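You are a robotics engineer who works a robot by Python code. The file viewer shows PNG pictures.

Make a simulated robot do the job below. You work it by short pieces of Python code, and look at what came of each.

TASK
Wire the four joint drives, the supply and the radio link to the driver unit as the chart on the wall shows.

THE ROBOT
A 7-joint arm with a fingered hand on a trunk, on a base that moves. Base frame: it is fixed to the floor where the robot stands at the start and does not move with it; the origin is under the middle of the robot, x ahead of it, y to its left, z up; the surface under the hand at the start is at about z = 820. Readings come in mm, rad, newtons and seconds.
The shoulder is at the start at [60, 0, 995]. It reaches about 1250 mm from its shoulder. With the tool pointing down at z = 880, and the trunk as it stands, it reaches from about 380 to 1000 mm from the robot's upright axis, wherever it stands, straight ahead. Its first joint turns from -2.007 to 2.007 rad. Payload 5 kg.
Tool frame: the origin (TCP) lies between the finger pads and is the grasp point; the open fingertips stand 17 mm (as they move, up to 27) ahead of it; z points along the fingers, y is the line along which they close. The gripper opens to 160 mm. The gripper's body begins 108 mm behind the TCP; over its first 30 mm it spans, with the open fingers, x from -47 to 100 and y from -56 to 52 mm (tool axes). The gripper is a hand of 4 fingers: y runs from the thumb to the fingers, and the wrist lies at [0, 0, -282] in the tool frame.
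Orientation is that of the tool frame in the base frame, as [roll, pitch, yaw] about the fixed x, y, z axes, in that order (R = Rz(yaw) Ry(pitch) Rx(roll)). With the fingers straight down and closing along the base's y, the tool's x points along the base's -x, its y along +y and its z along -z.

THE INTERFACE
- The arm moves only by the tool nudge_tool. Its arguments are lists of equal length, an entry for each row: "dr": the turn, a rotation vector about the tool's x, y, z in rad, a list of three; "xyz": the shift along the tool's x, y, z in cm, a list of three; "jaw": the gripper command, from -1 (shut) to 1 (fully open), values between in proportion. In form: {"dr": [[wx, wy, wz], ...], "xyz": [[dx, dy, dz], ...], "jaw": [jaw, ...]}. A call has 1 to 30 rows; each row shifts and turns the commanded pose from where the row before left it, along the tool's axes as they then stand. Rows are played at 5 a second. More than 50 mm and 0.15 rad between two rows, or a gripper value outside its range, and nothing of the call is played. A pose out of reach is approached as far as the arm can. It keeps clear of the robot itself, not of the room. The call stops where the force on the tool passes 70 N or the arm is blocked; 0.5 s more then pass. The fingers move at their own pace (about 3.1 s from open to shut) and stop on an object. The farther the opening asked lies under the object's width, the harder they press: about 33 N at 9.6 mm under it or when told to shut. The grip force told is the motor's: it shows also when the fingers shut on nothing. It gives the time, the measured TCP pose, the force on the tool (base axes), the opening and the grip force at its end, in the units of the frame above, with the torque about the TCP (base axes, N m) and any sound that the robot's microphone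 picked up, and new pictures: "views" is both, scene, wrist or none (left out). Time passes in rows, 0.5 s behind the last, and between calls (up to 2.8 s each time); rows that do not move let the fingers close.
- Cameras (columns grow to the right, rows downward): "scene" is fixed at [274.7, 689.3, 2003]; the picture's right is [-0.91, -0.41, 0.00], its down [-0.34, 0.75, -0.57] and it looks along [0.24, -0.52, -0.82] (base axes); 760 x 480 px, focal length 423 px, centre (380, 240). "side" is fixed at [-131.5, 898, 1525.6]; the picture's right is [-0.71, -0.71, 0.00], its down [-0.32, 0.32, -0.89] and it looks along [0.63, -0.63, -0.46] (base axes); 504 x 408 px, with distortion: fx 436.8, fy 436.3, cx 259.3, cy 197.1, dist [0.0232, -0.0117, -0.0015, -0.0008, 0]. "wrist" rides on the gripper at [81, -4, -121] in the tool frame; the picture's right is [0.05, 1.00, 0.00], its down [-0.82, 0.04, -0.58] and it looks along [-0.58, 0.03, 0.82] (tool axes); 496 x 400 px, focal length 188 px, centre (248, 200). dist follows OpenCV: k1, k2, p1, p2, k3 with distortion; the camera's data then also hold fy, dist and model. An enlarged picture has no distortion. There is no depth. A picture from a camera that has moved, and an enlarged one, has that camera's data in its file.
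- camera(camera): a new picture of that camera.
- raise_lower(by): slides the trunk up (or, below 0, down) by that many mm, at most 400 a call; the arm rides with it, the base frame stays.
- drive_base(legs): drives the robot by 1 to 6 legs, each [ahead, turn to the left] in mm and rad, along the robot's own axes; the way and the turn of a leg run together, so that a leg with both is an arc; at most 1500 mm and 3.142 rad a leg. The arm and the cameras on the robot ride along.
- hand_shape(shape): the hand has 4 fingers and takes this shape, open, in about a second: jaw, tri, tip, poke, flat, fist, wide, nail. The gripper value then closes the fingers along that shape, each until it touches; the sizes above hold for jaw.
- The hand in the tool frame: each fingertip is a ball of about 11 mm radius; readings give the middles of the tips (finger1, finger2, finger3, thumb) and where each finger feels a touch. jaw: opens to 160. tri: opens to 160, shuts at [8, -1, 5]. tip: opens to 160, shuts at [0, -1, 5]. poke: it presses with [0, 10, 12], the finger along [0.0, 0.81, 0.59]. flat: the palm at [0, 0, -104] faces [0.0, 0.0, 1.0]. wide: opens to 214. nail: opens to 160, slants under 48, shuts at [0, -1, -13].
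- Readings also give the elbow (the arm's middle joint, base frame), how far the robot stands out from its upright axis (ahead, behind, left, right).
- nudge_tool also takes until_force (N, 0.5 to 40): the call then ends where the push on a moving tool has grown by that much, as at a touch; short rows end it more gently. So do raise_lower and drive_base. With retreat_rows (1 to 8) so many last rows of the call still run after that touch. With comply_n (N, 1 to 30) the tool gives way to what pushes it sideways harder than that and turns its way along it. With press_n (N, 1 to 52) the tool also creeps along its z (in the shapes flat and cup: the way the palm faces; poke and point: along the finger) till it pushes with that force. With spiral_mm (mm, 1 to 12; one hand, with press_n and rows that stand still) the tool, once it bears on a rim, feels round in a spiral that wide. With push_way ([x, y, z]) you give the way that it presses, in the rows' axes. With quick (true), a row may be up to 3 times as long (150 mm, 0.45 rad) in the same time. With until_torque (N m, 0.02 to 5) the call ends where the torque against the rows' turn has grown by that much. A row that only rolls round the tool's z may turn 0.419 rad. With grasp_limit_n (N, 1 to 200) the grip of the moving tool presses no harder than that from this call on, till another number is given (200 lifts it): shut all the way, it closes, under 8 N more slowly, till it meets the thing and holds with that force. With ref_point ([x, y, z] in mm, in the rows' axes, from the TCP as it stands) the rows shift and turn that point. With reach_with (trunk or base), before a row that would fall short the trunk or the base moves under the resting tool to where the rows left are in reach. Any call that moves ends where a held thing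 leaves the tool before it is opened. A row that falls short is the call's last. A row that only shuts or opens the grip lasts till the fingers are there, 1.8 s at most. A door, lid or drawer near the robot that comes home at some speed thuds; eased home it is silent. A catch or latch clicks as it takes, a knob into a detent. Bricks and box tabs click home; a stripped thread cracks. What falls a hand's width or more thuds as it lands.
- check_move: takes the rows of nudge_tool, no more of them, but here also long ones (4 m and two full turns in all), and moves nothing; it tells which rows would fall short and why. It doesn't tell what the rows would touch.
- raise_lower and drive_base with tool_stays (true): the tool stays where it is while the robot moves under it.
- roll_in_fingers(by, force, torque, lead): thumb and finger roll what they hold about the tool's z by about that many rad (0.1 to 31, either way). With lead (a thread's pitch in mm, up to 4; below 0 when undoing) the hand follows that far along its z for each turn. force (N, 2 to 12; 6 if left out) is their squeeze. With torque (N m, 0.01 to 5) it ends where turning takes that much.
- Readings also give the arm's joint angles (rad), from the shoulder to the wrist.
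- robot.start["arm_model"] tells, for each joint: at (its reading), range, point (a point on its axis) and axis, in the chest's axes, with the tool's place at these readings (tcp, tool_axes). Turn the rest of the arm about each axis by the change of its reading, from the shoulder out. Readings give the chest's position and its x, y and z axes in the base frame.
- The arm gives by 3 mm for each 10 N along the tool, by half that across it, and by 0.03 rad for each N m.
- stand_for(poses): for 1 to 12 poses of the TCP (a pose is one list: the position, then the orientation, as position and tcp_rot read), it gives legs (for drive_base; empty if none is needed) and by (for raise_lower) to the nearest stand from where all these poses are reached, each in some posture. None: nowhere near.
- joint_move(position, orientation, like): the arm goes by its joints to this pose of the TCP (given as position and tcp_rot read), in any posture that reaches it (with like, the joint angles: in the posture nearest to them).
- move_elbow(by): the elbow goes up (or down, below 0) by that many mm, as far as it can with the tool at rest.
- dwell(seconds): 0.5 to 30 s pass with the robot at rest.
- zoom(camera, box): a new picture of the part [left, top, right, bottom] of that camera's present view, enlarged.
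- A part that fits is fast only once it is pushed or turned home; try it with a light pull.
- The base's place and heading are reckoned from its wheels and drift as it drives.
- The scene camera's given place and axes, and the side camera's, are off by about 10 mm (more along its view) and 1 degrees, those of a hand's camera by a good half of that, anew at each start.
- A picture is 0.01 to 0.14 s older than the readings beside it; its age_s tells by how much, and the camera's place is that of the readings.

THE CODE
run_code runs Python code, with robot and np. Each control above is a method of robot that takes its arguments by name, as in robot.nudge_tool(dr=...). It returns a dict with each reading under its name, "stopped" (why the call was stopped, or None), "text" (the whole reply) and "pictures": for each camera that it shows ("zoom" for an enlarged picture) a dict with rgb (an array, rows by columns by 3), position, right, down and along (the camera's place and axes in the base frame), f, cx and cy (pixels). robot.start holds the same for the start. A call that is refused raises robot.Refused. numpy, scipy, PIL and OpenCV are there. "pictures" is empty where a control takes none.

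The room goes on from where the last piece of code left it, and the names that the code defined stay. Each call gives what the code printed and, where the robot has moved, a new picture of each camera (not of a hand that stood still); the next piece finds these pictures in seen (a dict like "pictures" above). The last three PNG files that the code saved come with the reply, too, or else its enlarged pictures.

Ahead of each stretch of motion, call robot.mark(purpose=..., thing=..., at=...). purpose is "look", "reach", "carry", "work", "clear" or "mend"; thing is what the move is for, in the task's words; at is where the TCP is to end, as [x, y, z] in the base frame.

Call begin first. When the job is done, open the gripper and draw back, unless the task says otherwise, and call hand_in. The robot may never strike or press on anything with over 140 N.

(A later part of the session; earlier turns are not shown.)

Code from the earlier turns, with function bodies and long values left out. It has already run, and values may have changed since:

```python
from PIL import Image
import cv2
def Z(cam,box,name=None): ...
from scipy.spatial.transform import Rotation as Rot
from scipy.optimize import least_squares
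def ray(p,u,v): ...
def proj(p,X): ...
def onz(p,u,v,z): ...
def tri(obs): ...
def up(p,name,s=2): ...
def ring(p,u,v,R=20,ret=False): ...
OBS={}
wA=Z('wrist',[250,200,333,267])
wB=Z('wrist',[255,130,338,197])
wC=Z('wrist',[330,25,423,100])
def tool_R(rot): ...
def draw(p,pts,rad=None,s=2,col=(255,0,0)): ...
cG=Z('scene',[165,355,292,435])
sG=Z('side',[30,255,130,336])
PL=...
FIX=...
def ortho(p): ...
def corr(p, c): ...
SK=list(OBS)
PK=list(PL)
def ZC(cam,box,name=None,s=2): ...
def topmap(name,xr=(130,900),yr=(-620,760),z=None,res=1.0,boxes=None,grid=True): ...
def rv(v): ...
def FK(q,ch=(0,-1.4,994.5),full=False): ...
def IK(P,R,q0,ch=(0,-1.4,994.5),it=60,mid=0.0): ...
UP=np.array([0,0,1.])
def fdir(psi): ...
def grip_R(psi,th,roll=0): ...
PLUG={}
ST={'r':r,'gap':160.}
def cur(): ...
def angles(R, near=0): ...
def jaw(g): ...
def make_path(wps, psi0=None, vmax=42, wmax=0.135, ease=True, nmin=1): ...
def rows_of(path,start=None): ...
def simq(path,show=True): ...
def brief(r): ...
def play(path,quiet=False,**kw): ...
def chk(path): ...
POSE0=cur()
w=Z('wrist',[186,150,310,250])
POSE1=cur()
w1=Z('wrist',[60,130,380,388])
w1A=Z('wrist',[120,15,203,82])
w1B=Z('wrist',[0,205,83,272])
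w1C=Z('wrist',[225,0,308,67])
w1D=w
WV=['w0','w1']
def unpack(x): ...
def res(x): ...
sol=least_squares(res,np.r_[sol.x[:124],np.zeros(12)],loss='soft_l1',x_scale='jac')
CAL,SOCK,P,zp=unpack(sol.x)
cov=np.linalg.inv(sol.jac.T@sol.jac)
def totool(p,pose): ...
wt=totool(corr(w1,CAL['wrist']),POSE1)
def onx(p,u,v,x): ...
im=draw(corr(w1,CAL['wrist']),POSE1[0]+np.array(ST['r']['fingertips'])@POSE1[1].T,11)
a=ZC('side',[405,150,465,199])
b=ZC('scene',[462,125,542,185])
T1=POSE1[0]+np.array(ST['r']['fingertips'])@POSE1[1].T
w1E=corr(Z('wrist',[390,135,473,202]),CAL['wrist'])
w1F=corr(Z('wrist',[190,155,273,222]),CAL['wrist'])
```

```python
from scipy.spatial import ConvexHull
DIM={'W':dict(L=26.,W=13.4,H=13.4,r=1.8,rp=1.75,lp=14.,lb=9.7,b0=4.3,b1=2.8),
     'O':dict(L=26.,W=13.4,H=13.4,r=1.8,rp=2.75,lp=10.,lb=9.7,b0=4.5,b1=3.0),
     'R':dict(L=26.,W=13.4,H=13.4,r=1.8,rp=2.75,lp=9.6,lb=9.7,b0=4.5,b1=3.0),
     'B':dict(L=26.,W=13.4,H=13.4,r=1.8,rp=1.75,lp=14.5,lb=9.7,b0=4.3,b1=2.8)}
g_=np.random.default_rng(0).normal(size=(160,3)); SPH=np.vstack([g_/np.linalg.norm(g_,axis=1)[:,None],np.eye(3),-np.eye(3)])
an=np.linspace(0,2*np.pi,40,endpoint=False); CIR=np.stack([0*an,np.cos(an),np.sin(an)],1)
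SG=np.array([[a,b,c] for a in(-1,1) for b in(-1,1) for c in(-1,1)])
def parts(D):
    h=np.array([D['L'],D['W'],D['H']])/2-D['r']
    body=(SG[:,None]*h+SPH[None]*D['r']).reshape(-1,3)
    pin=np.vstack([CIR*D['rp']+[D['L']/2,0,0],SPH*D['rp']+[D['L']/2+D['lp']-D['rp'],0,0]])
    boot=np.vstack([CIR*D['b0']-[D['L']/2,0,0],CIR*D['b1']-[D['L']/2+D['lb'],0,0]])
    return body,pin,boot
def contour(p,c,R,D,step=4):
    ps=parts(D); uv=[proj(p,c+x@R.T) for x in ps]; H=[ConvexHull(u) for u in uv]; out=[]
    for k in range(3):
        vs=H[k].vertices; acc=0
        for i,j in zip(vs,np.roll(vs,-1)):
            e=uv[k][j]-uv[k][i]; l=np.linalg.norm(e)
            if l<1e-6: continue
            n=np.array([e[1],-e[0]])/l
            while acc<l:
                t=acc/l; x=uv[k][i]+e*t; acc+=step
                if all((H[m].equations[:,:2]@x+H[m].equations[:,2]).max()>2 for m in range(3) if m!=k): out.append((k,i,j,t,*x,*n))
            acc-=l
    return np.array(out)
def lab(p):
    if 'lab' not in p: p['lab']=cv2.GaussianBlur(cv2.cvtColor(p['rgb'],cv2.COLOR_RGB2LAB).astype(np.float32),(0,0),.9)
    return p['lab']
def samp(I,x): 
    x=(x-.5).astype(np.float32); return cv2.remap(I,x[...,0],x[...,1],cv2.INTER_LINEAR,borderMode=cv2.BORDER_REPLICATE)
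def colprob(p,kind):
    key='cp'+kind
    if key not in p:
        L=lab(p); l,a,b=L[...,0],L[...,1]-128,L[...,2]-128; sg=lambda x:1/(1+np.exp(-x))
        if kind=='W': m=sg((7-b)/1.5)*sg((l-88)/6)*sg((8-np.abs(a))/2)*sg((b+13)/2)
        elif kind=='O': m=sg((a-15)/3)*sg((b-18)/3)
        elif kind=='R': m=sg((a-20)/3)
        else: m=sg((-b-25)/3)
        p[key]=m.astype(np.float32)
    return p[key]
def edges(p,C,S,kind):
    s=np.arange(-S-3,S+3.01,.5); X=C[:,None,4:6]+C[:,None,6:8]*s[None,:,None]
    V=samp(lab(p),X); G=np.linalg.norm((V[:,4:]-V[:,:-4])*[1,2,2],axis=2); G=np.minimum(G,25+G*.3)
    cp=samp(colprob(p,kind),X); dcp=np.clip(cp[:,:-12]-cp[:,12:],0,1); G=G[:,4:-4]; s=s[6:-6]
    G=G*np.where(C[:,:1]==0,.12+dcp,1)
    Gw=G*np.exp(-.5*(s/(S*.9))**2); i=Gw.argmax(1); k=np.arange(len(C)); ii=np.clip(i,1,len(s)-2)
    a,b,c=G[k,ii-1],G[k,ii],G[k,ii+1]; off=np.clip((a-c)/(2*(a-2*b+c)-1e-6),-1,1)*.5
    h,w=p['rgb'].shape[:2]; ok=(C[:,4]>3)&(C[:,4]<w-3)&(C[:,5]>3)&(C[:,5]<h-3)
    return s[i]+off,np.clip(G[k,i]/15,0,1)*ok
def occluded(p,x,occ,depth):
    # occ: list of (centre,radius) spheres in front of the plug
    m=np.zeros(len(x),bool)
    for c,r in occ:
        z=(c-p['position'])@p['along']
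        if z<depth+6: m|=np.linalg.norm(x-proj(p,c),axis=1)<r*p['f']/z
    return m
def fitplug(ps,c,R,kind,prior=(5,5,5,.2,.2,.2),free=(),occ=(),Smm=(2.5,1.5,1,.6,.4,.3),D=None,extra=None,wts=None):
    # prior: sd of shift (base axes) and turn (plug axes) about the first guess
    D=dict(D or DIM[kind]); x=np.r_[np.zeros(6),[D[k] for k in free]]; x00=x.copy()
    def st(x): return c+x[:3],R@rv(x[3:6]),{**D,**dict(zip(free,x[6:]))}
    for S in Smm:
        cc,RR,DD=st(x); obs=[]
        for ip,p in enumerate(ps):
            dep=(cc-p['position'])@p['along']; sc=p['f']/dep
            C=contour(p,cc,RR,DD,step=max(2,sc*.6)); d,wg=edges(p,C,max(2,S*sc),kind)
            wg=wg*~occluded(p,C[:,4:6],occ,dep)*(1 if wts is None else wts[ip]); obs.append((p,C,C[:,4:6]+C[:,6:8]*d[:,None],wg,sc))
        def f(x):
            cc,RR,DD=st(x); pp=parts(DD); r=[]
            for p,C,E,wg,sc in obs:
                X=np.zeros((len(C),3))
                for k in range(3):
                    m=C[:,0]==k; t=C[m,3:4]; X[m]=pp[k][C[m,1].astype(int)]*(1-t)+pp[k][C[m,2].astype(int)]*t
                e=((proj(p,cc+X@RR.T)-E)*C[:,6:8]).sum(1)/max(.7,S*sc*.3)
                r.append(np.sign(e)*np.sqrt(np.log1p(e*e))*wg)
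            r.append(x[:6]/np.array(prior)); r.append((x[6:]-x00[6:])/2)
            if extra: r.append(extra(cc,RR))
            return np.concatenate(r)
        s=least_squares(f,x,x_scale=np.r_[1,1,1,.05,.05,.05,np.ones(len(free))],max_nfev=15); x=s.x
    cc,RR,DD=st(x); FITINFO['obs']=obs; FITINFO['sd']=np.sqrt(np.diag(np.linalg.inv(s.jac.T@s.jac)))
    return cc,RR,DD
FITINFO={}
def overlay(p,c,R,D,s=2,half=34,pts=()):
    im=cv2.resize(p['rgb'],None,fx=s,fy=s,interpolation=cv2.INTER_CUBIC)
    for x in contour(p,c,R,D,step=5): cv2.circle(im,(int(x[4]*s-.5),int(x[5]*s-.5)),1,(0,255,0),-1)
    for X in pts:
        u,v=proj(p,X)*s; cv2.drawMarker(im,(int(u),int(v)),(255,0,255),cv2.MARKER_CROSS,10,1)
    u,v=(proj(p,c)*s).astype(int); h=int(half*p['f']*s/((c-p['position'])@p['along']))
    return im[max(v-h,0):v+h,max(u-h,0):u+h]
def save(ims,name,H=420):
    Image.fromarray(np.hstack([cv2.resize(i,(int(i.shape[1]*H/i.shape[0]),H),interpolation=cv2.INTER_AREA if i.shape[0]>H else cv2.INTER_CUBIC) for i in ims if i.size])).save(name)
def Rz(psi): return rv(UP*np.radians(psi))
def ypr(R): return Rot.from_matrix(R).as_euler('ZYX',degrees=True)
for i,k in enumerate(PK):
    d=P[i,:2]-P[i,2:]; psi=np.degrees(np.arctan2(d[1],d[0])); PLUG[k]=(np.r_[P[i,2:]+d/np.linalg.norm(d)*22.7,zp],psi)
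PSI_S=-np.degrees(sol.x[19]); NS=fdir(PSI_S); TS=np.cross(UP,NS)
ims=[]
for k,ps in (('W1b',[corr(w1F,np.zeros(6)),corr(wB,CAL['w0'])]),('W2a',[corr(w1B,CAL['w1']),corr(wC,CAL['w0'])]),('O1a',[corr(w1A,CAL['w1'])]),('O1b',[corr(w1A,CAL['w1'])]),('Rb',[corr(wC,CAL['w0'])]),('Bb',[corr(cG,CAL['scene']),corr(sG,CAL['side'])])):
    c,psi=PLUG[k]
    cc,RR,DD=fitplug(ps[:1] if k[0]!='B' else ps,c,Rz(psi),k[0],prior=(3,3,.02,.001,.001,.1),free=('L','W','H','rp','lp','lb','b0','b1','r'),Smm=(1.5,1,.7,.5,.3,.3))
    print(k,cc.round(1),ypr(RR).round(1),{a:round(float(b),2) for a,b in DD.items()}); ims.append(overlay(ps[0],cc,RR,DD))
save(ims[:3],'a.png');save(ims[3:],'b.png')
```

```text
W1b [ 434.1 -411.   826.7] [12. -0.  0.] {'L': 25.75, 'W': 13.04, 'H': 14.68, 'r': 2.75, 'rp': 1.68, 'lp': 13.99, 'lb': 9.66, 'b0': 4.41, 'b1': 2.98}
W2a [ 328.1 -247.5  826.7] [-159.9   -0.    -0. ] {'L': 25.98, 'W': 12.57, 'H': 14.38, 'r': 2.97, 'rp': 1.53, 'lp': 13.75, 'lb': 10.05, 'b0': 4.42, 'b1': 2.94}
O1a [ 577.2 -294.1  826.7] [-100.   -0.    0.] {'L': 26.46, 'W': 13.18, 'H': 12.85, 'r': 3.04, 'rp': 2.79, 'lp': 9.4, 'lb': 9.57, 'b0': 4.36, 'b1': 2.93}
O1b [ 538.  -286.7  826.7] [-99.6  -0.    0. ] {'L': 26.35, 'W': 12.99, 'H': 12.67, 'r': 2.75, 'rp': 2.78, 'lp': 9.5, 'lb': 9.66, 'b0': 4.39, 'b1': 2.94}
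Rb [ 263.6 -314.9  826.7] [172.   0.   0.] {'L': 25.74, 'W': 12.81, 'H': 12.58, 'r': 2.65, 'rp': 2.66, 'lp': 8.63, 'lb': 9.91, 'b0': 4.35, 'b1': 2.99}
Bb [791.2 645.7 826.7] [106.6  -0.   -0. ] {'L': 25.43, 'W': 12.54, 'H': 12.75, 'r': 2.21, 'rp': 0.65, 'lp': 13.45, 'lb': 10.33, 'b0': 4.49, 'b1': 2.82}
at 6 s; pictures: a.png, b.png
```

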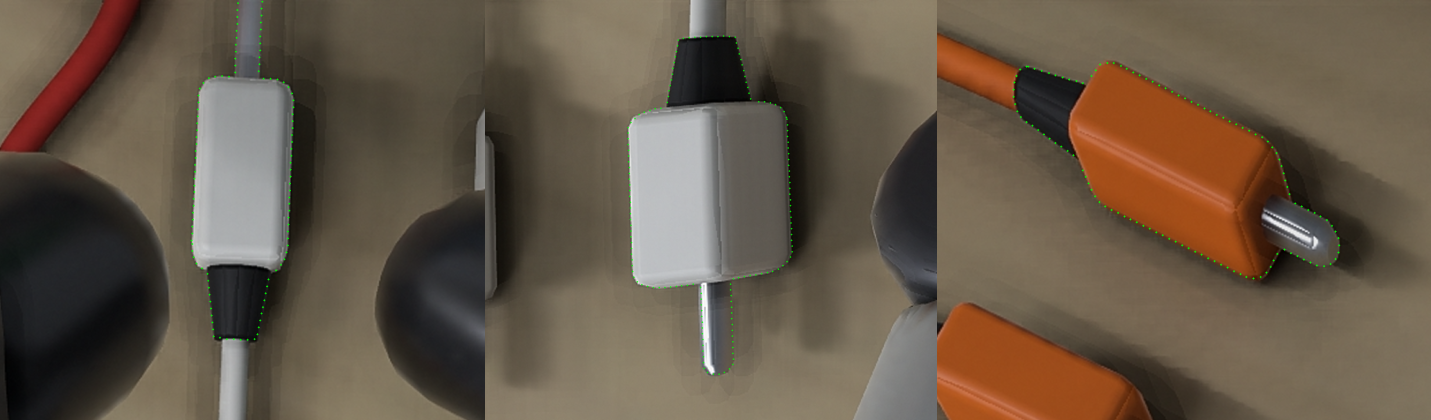

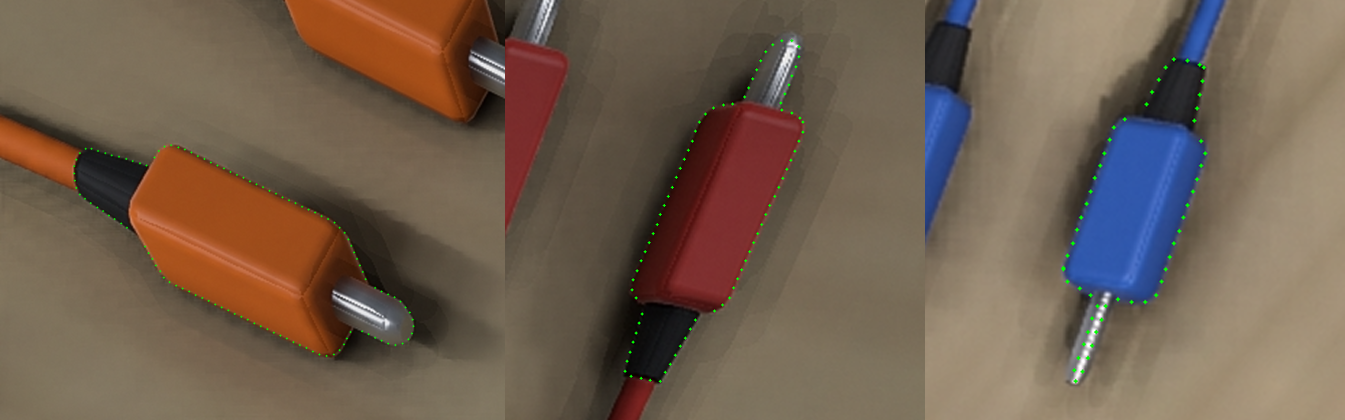

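```python
for k,(rp,lp) in {'W':(1.72,14),'O':(2.75,9.5),'R':(2.75,9.5),'B':(1.72,14)}.items(): DIM[k]=dict(L=26.,W=13.,H=13.,r=2.7,rp=rp,lp=lp,lb=9.8,b0=4.4,b1=2.95)
ZT=820.2
MP=np.array([81.,-4.4,-120.6]); MR=Rot.from_matrix([POSE0[1].T@ortho(wA),POSE1[1].T@ortho(w1A)]).mean().as_matrix()
MS=[]
def sync():
    p=robot.camera(camera='wrist')['pictures']['wrist']; M=ortho(p)
    R=M@MR.T; ST['P']=p['position']-R@MP; ST['R']=R; ST['wpic']=p
    r=ST['r']; Rr=tool_R(r['tcp_rot']); MS.append(np.r_[Rr.T@(p['position']-r['position']),Rot.from_matrix(MR.T@Rr.T@M).as_rotvec()])
def cur(): return ST['P'].copy(),ST['R'].copy()
def play(path,quiet=False,**kw):
    rows=rows_of(path); n=len(path); k=int(np.ceil(n/30)); m=int(np.ceil(n/k))
    for i in range(0,n,m):
        r=robot.nudge_tool(**{a:b[i:i+m] for a,b in rows.items()},**kw); ST['r']=r; ST['gap']=path[min(i+m,n)-1][2]
        if r['stopped']: break
    sync()
    if not quiet: brief(r); print('    off aim',(ST['P']-path[-1][0]).round(2),np.degrees(Rot.from_matrix(ST['R']@path[-1][1].T).as_rotvec()).round(2))
    return r
def Zat(cam,X,half,name=None):
    # enlarged, corrected picture centred on X, half = mm to each side
    base=corr(ST['wpic'] if cam=='wrist' else robot.start['pictures'][cam],CAL[cam]); h,w=base['rgb'].shape[:2]
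    u,v=proj(base,X); hv=max(half*base['f']/((X-base['position'])@base['along']),h/12); hu=hv*w/h
    hu,hv=min(hu,w/2),min(hv,h/2)
    u=np.clip(u,hu,w-hu); v=np.clip(v,hv,h-hv)
    return ZC(cam,[int(round(x)) for x in (u-hu,v-hv,u+hu,v+hv)],name)
GP=np.array([0,-1.5,4.5])
def tipspheres():
    P,R=cur(); T=np.array(ST['r']['fingertips']); f=T[1]+[0,2.5,.5]; t=T[3]+[0,-3,2.5]
    return [(P+R@x,r) for x,r in ((f,12),(f+[0,10,-8],12),(f+[0,20,-16],14),(t,14),(t+[0,-7,-12],14),(t+[0,-13,-22],17))]
def tcp_for(G,psi,th,roll): return G-grip_R(psi,th,roll)@GP
sync()
c,psi=PLUG['W1b']; p=Zat('wrist',c,36)
c,RR,_=fitplug([p],c,Rz(psi),'W',prior=(3,3,.05,.001,.001,.1)); psi=ypr(RR)[0]; print(c,psi); PLUG['W1b']=(c,psi)
TH,RO,SKW,BACK=48,4,3,6.5
G=c-fdir(psi)*BACK; G[2]=ZT+14.4+4
tgt=tcp_for(G,psi-SKW,TH,RO)
path=make_path([(tgt+UP*18-fdir(psi)*2,psi-SKW,TH,RO,18),(tgt,psi-SKW,TH,RO,18)],vmax=16); print(len(path))
r=play(path)
def views(X,name='a.png',half=45,cams=('wrist','side','scene'),H=480):
    ims=[]
    for cam in cams:
        p=Zat(cam,X,half); u,v=proj(p,X).astype(int); h=int(half*p['f']/((X-p['position'])@p['along']))
        ims.append(p['rgb'][max(v-h,0):v+h,max(u-int(h*1.15),0):u+int(h*1.15)])
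    save(ims,name,H)
views(c)
```

```text
[ 434.1299 -411.0174  826.7062] 12.057634201804287
6
t 7.8 P [ 424.3 -414.3  841.9] ang [ 9.4 48.   4.2] F [0.3, -0.4, -0.5] T [0.02, -0.01, -0.04] gap 18.8 grip 0.1 stop None
    fingertips: [[30.0, 122.6, -12.7], [-0.2, 19.5, 6.0], [-30.3, 122.6, -13.5], [0.1, -21.2, 4.1]]
    joint angles: [1.412, 0.415, 0.208, 2.323, 1.396, 0.738, -1.094]
    elbow: [106.5, -236.8, 1431.9]
    joints allow a turn about the tool's z of: [4.014, -1.92]
    off aim [-0.95 -0.61 -0.53] [-0.27 -0.12  0.08]
at 8 s; pictures: scene, wrist, side, a.png
```

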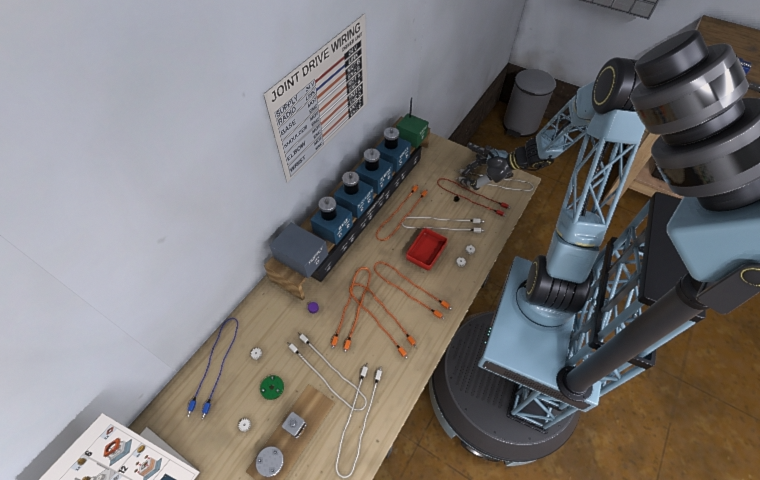

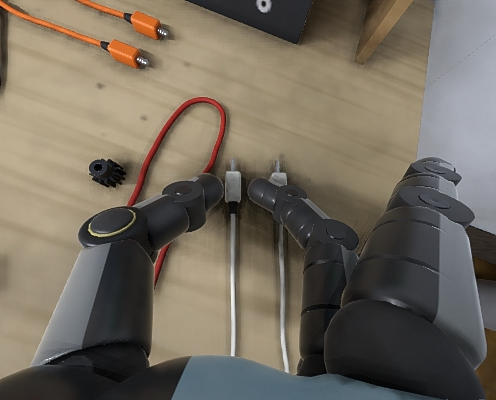

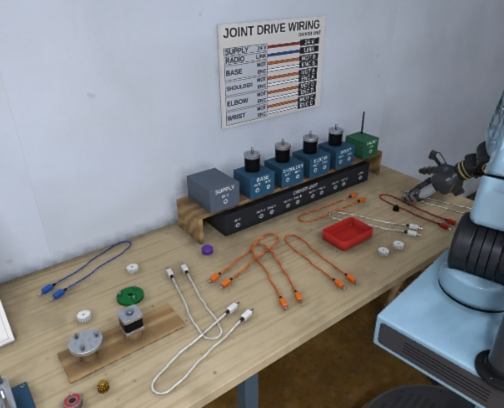

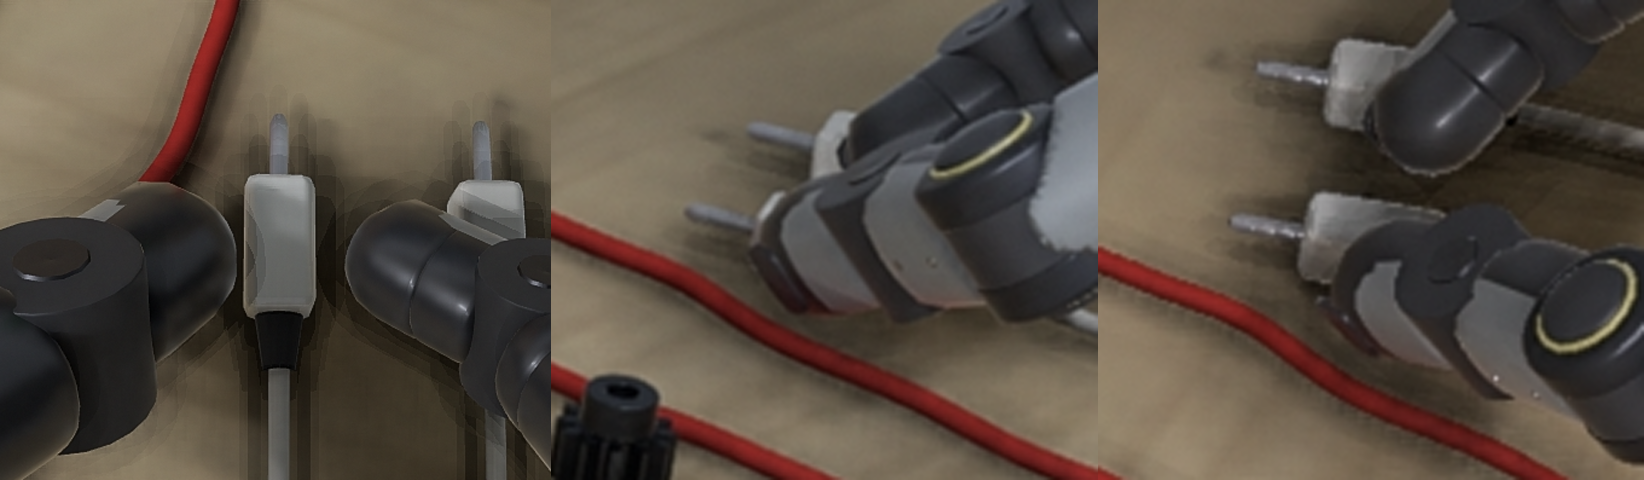

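```python
p=Zat('wrist',c,36)
c2,RR,_=fitplug([p],c,Rz(psi),'W',prior=(3,3,.05,.001,.001,.1),occ=tipspheres()); print(c2,ypr(RR))
c3,RR3,_=fitplug([p],c,Rz(psi),'W',prior=(3,3,3,.001,.001,.1),occ=tipspheres()); print('free z',c3,ypr(RR3))
P_,R_=cur()
im=overlay(p,c2,RR,DIM['W'],pts=[P_+R_@x for x in ([0,8.5,6],[0,-10.2,4.1],[0,-.6,5.5])]); save([im],'b.png',600)
GP=np.array([0,-.5,5.3]); c=c2; psi=ypr(RR)[0]
TH,RO,SKW,BACK=48,3.3,1,6.5
G=c-fdir(psi)*BACK; G[2]=ZT+13.4
tgt=tcp_for(G,psi-SKW,TH,RO); print(tgt,P_)
path=[(tgt+UP*h,grip_R(psi-SKW,TH,RO),18) for h in (3,2,1,0,-1,-2,-3)]
r=play(path,until_force=2.5)
print(cur()[0]+cur()[1]@GP-G)
views(c)
```

```text
[ 432.6847 -411.781   826.6998] [11.8552  0.0091  0.0181]
free z [ 432.8801 -411.7584  826.208 ] [11.8144  0.009   0.0231]
[ 422.5107 -414.1478  837.1693] [ 423.7262 -414.7856  841.1788]
t 9.3 P [ 422.9 -413.   840.8] ang [10.8 48.3  3.1] F [-1.0, 0.7, 0.9] T [0.04, -0.03, 0.0] gap 18.6 grip 0.1 stop stopped in row 5: the force on the tool changed by as much as was asked; the commanded pose now lies on the row's line, as far along as the tool got
    fingertips: [[30.0, 122.6, -12.7], [-0.2, 19.5, 6.0], [-30.3, 122.6, -13.5], [-0.7, -21.4, 3.6]]
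    touch: [-, -, -, [-8.1, -24.2, 19.5]]
    joint angles: [1.414, 0.431, 0.201, 2.307, 1.349, 0.763, -1.066]
    elbow: [105.3, -242.6, 1427.1]
    joints allow a turn about the tool's z of: [4.014, -1.92]
    stopped in row 5: the force on the tool changed by as much as was asked; the commanded pose now lies on the row's line, as far along as the tool got
    off aim [0.37 1.11 5.13] [ 0.25 -0.35 -0.23]
[0.3917 1.1098 2.1584]
at 9 s; pictures: scene, wrist, side, b.png, a.png
```

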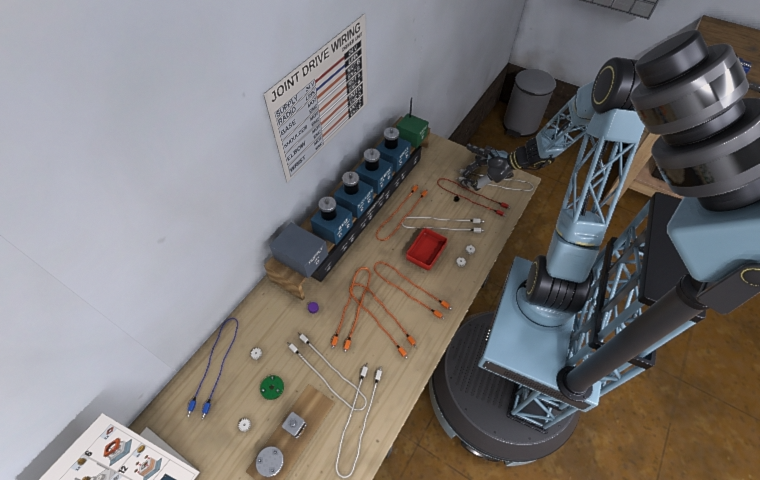

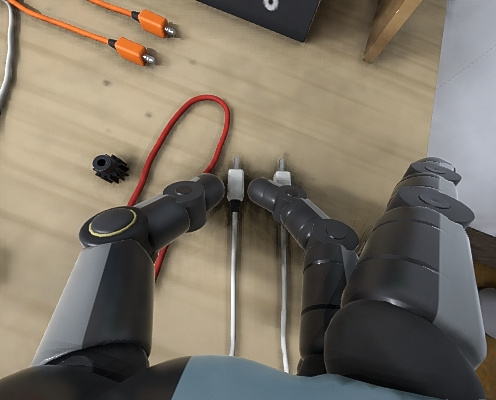

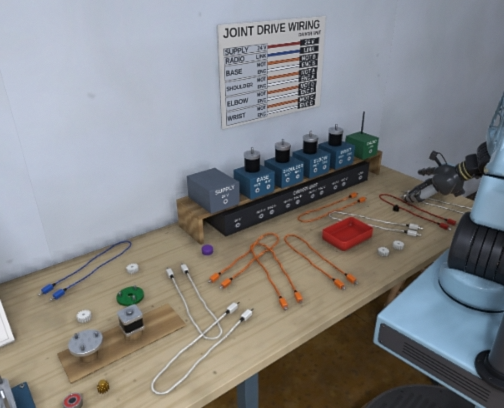

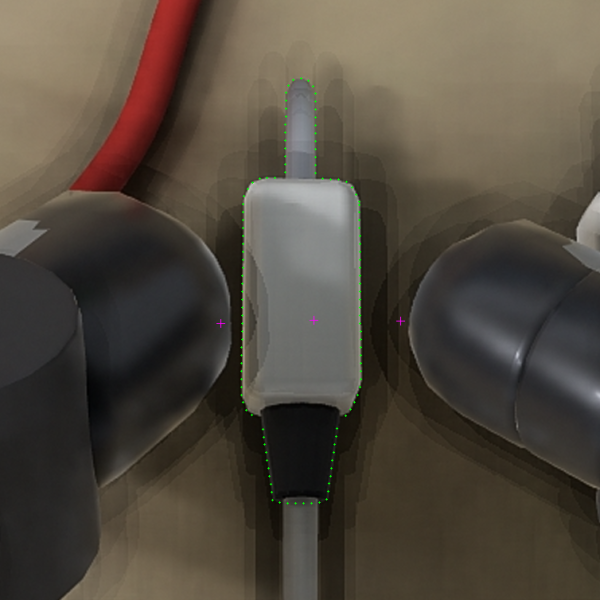

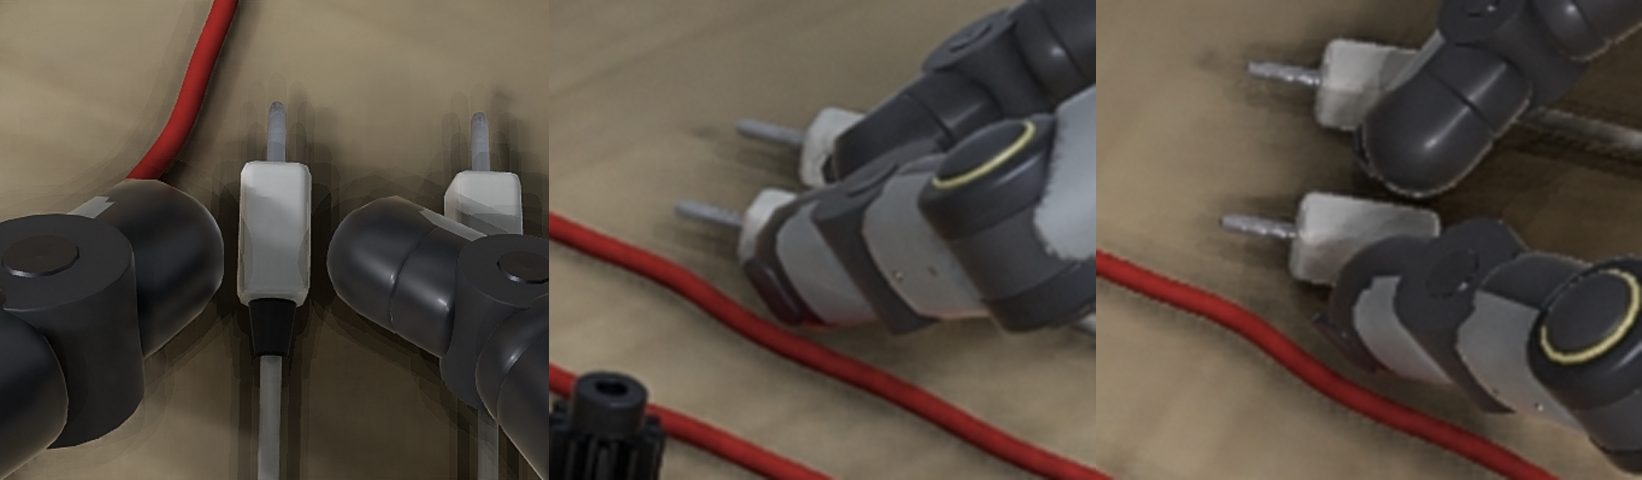

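```python
P_,R_=cur(); a=angles(R_); print(a)
Rn=grip_R(a[0],a[1],2.2); nail=np.array([-8,-24.2,19.5])
Pn=P_+R_@nail-Rn@nail-UP*.7
r=play([(Pn,Rn,18),(Pn,Rn,0),(Pn,Rn,0),(Pn,Rn,0)],grasp_limit_n=12)
views(c,'a.png',half=35)
P_,R_=cur()
robot.mark(purpose='carry',thing='white lead, first plug to ENC D',at=(SOCK['dED']-NS*23).round().tolist())
r=play([(P_+UP*h,R_,0) for h in (3,8,14)])
views(c+UP*14,'b.png',half=35)
```

```text
[10.6076 48.39    3.1172]
t 11.4 P [ 422.7 -415.1  839.4] ang [10.7 47.8  3.2] F [-0.8, -1.9, 4.2] T [-0.57, 0.03, -0.05] gap 10.0 grip 11.7 stop None
    mean force: [-0.3, -1.74, 3.56]
    fingertips: [[30.5, 98.5, 4.1], [-0.1, 13.6, 5.2], [-30.0, 117.1, -8.6], [0.2, -16.0, 3.2]]
    touch: [-, [-1.5, 6.2, 7.6], [-36.9, 116.0, -2.6], [-1.9, -7.1, 5.6]]
    joint angles: [1.408, 0.428, 0.199, 2.304, 1.342, 0.756, -1.056]
    elbow: [106.8, -241.9, 1431.7]
    joints allow a turn about the tool's z of: [4.014, -2.094]
    off aim [-0.2  -2.35 -0.09] [-1.01  0.25 -0.16]
t 12.5 P [ 423.  -415.6  853.9] ang [10.7 48.1  2.2] F [-0.3, 0.1, -0.8] T [0.0, 0.02, 0.03] gap 9.5 grip 4.9 stop None
    fingertips: [[30.0, 102.3, 2.5], [0.3, 15.6, 5.8], [-30.7, 107.4, -1.1], [-0.3, -18.1, 4.5]]
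    touch: [-, [-2.5, 5.6, 8.0], -, [-1.7, -5.8, 6.7]]
    joint angles: [1.403, 0.403, 0.192, 2.293, 1.3, 0.78, -0.99]
    elbow: [107.1, -232.0, 1438.9]
    joints allow a turn about the tool's z of: [4.014, -2.094]
    off aim [1.2  1.75 0.05] [0.94 0.13 0.09]
at 12 s; pictures: scene, wrist, side, a.png, b.png
```

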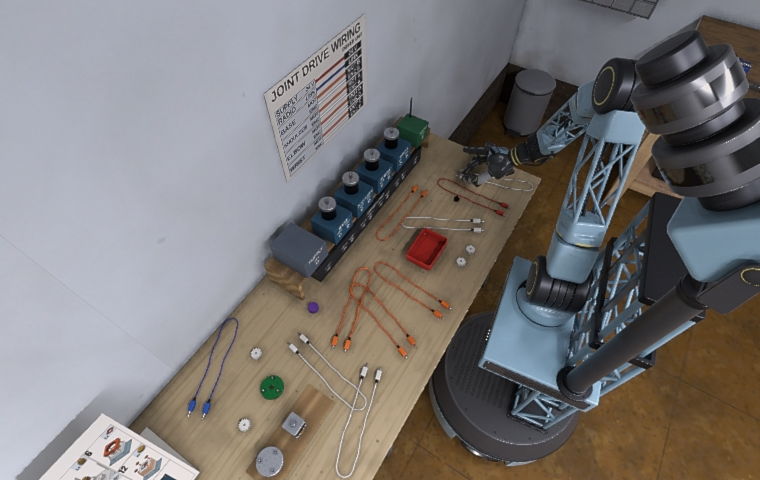

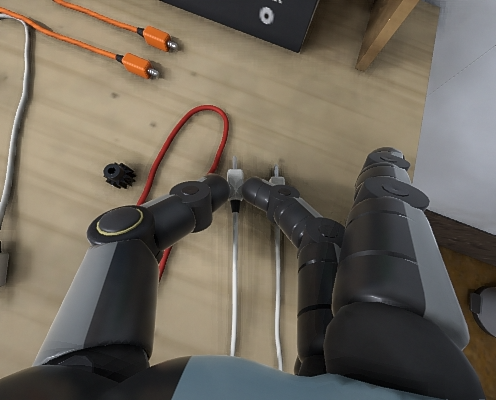

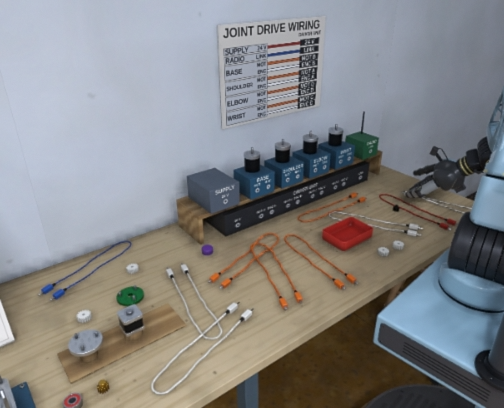

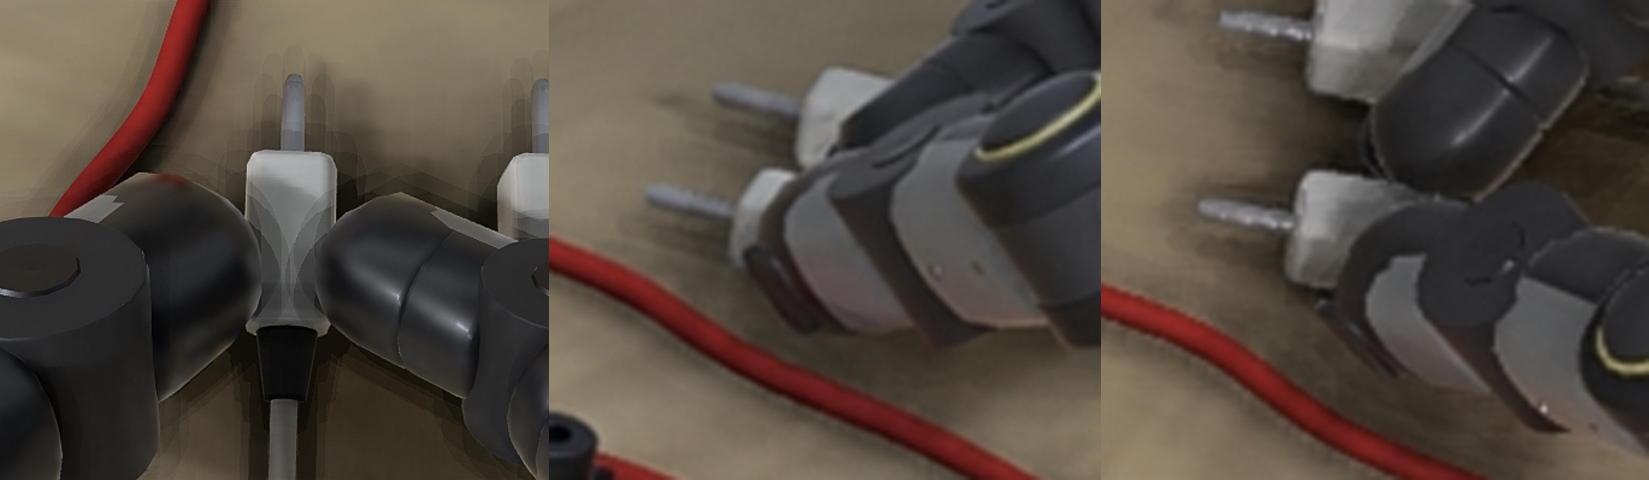

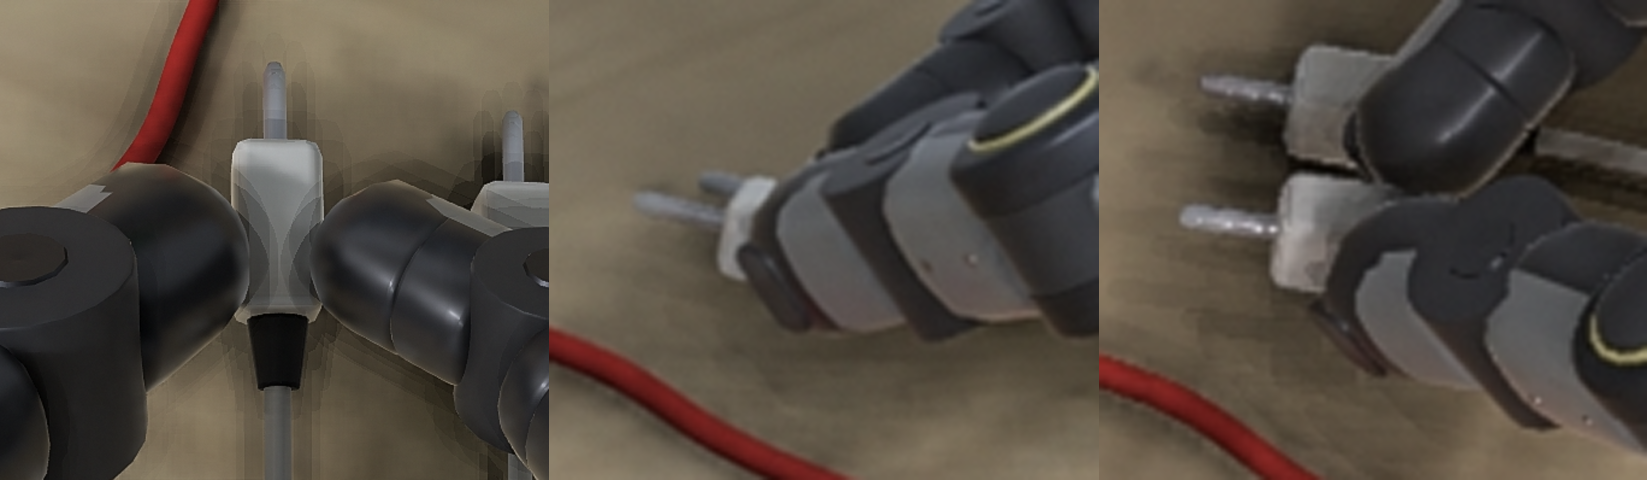

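```python
r=robot.dwell(seconds=0.5); ST['r']=r; brief(r); sync()
P_,R_=cur()
c0=c+UP*13
ps=[Zat('wrist',c0,36),Zat('side',c0,36),Zat('scene',c0,36)]
cc,RR,_=fitplug(ps[:1],c0,Rz(psi),'W',prior=(3,3,3,.2,.2,.1),occ=tipspheres()); print(cc,ypr(RR),FITINFO['sd'])
print('in tool',R_.T@(cc-P_),R_.T@RR[:,0])
save([overlay(p,cc,RR,DIM['W']) for p in ps],'a.png',520)
```

```text
t 13.0 P [ 422.9 -415.6  854. ] ang [10.8 48.1  2.2] F [-0.1, -0.1, 0.8] T [-0.06, 0.01, -0.03] gap 9.3 grip 5.7 stop None
    mean force: [-0.1, 0.16, 0.14]
    fingertips: [[30.4, 109.2, -2.2], [0.0, 14.3, 5.5], [-30.0, 103.9, 1.2], [-0.3, -18.1, 4.5]]
    touch: [-, [-2.6, 6.2, 8.9], -, [-1.9, -7.0, 6.0]]
    joint angles: [1.403, 0.405, 0.192, 2.293, 1.3, 0.78, -0.99]
    elbow: [106.5, -231.2, 1433.7]
[ 434.2461 -411.5417  839.3668] [13.3619 -0.0175  3.6293] [0.0907 0.022  0.2658 0.008  0.0081 0.001 ]
in tool [-2.4426 -0.9418 16.5896] [ 0.6694 -0.0488  0.7413]
at 13 s; pictures: scene, wrist, side, a.png
```

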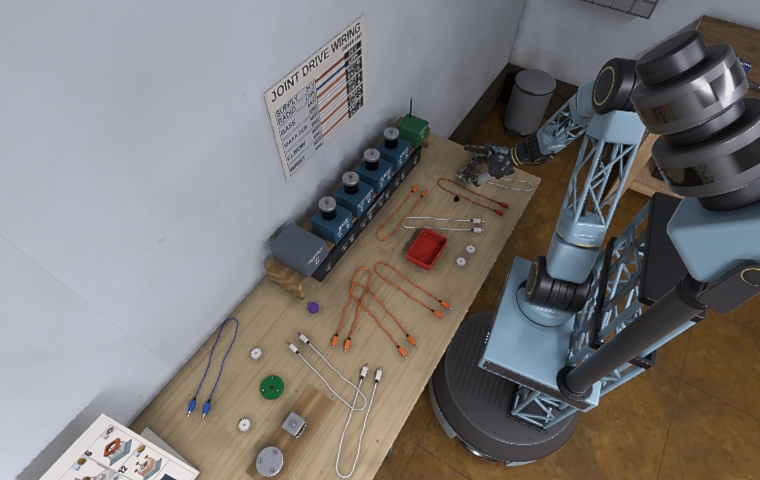

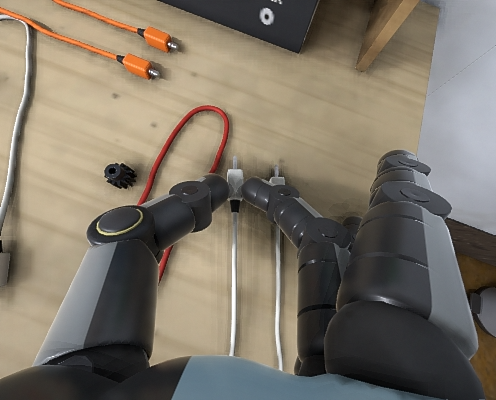

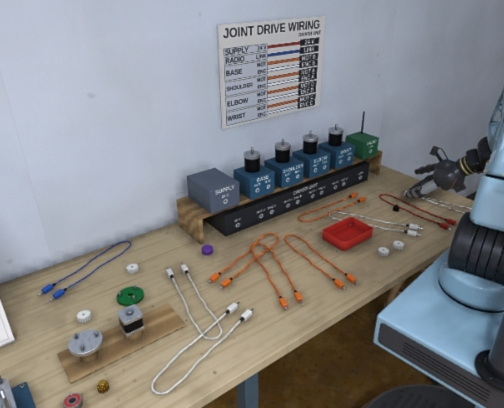

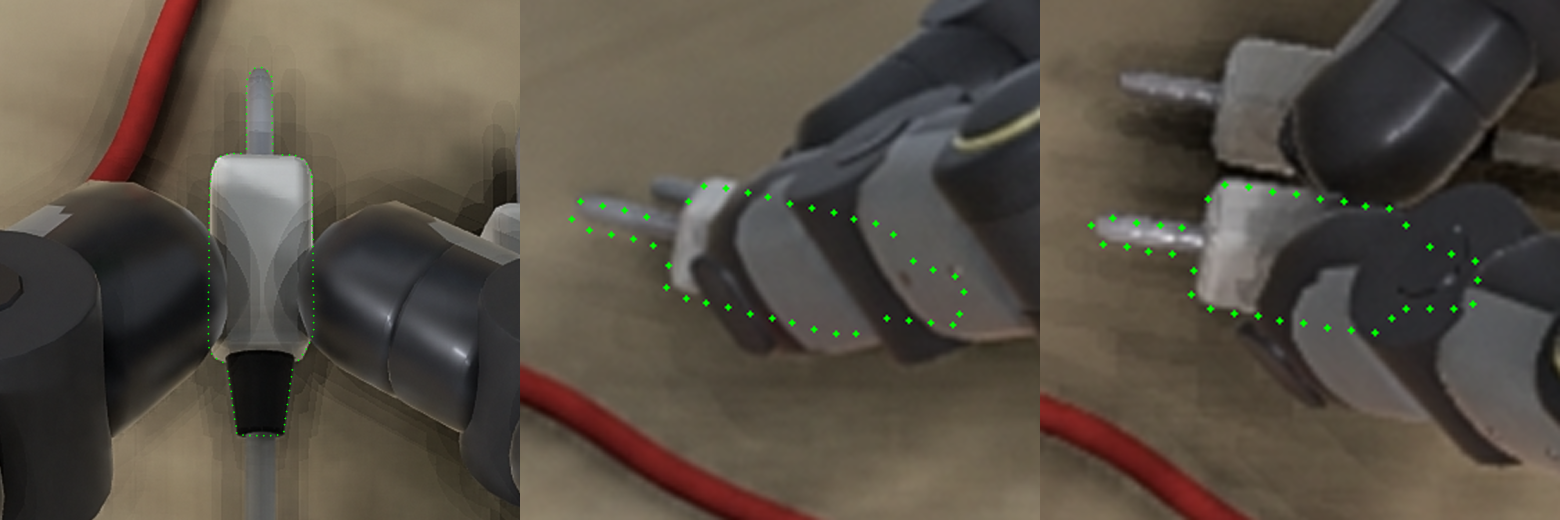

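```python
HOLD=(R_.T@(cc-P_),R_.T@RR)
def inhand(kind,prior=(2,2,2,.1,.15,.1),name=None,Smm=(2.5,1.5,1,.6,.4,.3)):
    global HOLD
    P_,R_=cur(); c0=P_+R_@HOLD[0]; p=Zat('wrist',c0,36)
    cc,RR,_=fitplug([p],c0,R_@HOLD[1],kind,prior=prior,occ=tipspheres(),Smm=Smm)
    HOLD=(R_.T@(cc-P_),R_.T@RR); ax=HOLD[1][:,0]; tip=HOLD[0]+ax*(13+DIM[kind]['lp'])
    print('plug',cc.round(1),'ypr',ypr(RR).round(1),'| tool c',HOLD[0].round(2),'tip',tip.round(2),'th_eff %.1f skew %.1f'%(np.degrees(np.arctan2(ax[2],ax[0])),np.degrees(np.arcsin(-ax[1]))))
    im=overlay(p,cc,RR,DIM[kind])
    if name: save([im],name,500)
    return cc,RR,im
r=play([(P_+UP*h+fdir(psi)*h*.5,R_,0) for h in (2,4,6,8,10)],grasp_limit_n=200)
cc,RR,im=inhand('W',name='a.png')
```

```text
t 14.3 P [ 427.9 -413.3  858.7] ang [10.8 48.1  2.2] F [0.3, -0.4, 0.6] T [0.02, 0.0, -0.02] gap 6.3 grip 21.1 stop stopped in row 5: the held thing left the tool; the commanded pose is now the measured one
    fingertips: [[30.2, 96.9, 3.6], [-0.2, 5.9, 2.7], [-29.4, 94.8, 4.2], [0.0, -11.4, 1.7]]
    joint angles: [1.398, 0.394, 0.194, 2.29, 1.297, 0.782, -0.974]
    elbow: [108.0, -226.1, 1437.9]
    joints allow a turn about the tool's z of: [4.014, -2.094]
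    stopped in row 5: the held thing left the tool; the commanded pose is now the measured one
    off aim [-1.89 -0.49 -3.14] [-0.09 -0.08  0.08]
plug [ 438.5 -410.6  847.5] ypr [20.6  1.4  3.1] | tool c [-0.63 -1.05 16.71] tip [16.78 -5.75 36.81] th_eff 49.1 skew 10.0
at 15 s; pictures: scene, wrist, side, a.png
```

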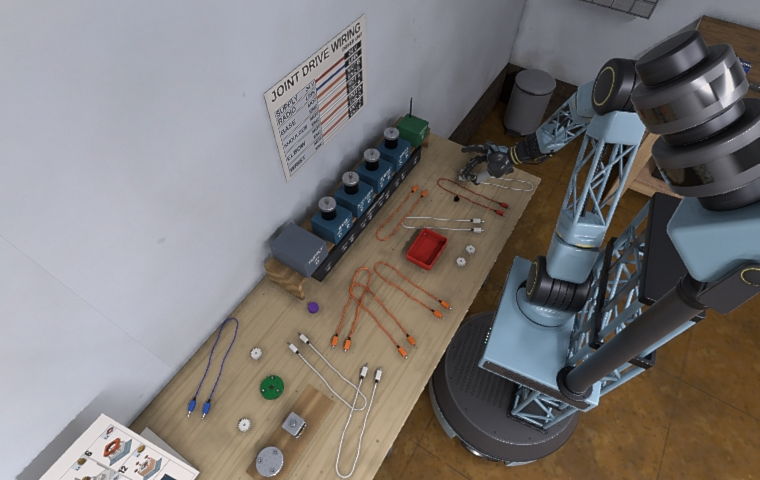

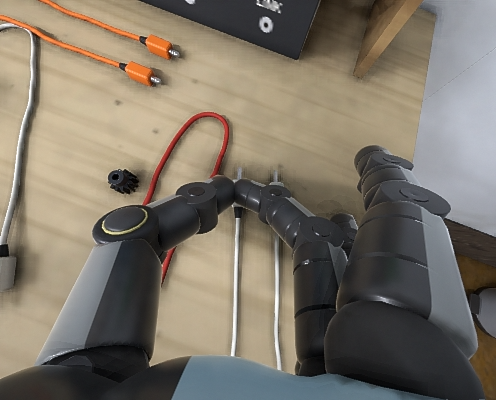

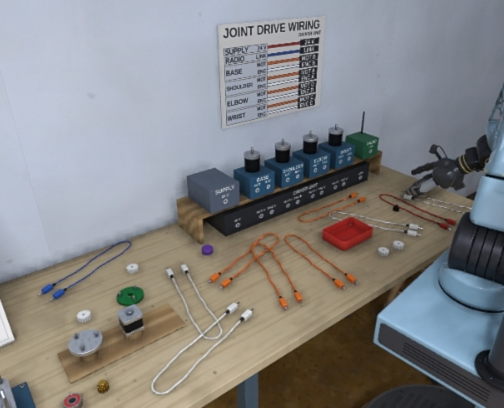

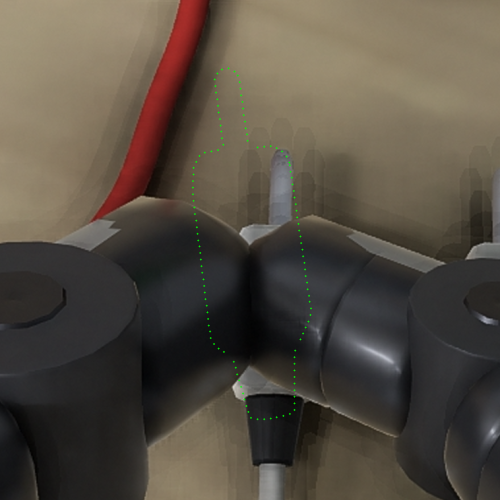

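```python
ZT=819.6
robot.mark(purpose='mend',thing='white lead, first plug (slipped out)',at=[423,-414,838])
P_,R_=cur(); ST['gap']=0
Rg=grip_R(10,50,3.3)
r=play([(P_+[-2,0,-3],Rg,18),(P_+[-3.5,0,-6],Rg,18),(P_+[-4.5,0,-8],Rg,18)])
def ontable(c,psi,kind,prior=(3,3,.3,.001,.001,.1),Smm=(3,2,1.5,1,.6,.4,.3),name=None):
    p=Zat('wrist',c,38)
    cc,RR,_=fitplug([p],c,Rz(psi),kind,prior=prior,occ=tipspheres(),Smm=Smm)
    print('on table',cc.round(2),ypr(RR).round(1)); im=overlay(p,cc,RR,DIM[kind])
    if name: save([im],name,500)
    return cc,ypr(RR)[0],im
c,psi,im=ontable(np.array([434,-412,826.3]),12,'W',name='a.png')
```

```text
t 15.7 P [ 421.3 -413.5  850.9] ang [10.  49.8  3.4] F [-0.7, 0.2, 0.3] T [0.01, 0.02, 0.01] gap 17.0 grip 0.0 stop None
    fingertips: [[29.7, 124.0, -12.9], [0.0, 19.7, 6.3], [-29.8, 124.6, -15.2], [0.5, -22.0, 5.2]]
    joint angles: [1.422, 0.415, 0.199, 2.314, 1.365, 0.791, -1.075]
    elbow: [100.9, -234.4, 1431.2]
    joints allow a turn about the tool's z of: [4.014, -1.92]
    off aim [-0.41  1.38 -0.29] [-0.05  0.07  0.04]
on table [ 435.95 -414.63  826.37] [11.7  0.   0. ]
at 16 s; pictures: scene, wrist, side, a.png
```

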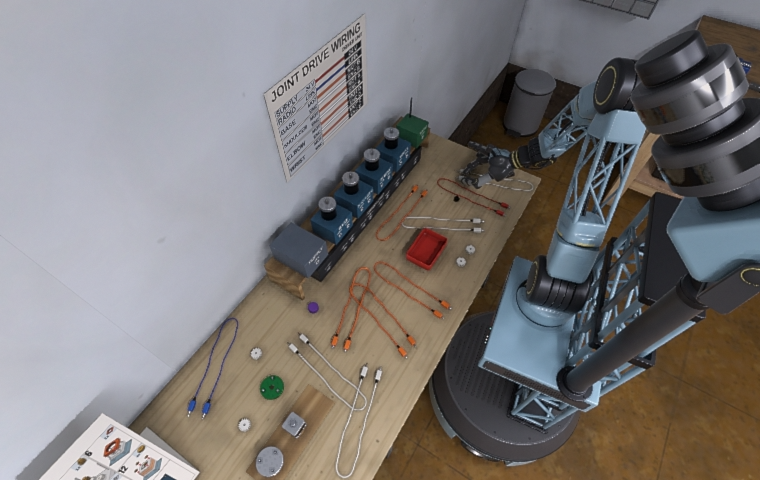

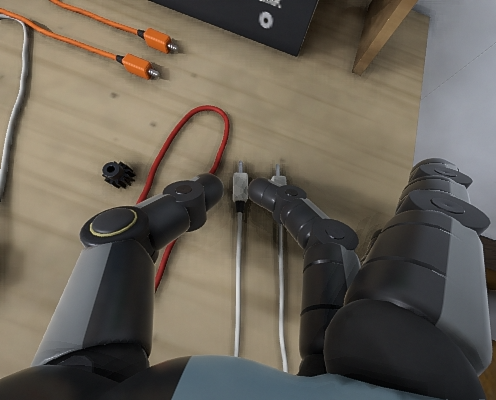

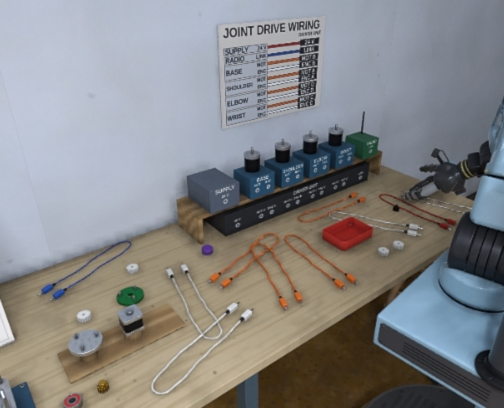

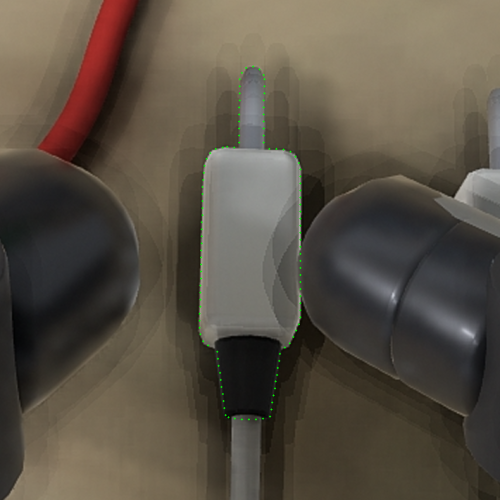

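```python
GP=np.array([0,-.1,5.3])
TH,RO,SKW,BACK=50,3.3,2.5,6.5
G=c-fdir(psi)*BACK; G[2]=ZT+15.8
tgt=tcp_for(G,psi-SKW,TH,RO); print(tgt)
path=[(tgt+UP*h,grip_R(psi-SKW,TH,RO),18) for h in (7,4,2,.5,-1,-2.5,-4,-5.5)]
r=play(path,until_force=5)
views(c,half=35)
```

```text
[ 425.5648 -416.4983  838.8069]
t 17.6 P [ 424.5 -417.5  839.3] ang [ 9.3 49.8  3.4] F [0.2, 0.9, 1.5] T [0.01, -0.04, 0.01] gap 16.7 grip 0.0 stop stopped in row 6: the force on the tool changed by as much as was asked; the commanded pose now lies on the row's line, as far along as the tool got
    fingertips: [[29.7, 124.0, -12.9], [0.2, 19.5, 7.0], [-29.8, 124.6, -15.2], [-0.4, -22.3, 3.8]]
    touch: [-, [-7.3, 33.1, 6.3], -, -]
    joint angles: [1.419, 0.44, 0.201, 2.311, 1.4, 0.773, -1.105]
    elbow: [105.0, -248.4, 1430.6]
    joints allow a turn about the tool's z of: [4.014, -1.92]
    stopped in row 6: the force on the tool changed by as much as was asked; the commanded pose now lies on the row's line, as far along as the tool got
    off aim [ 0.37 -2.41  6.81] [-0.13  0.02  0.04]
at 18 s; pictures: scene, wrist, side, a.png
```

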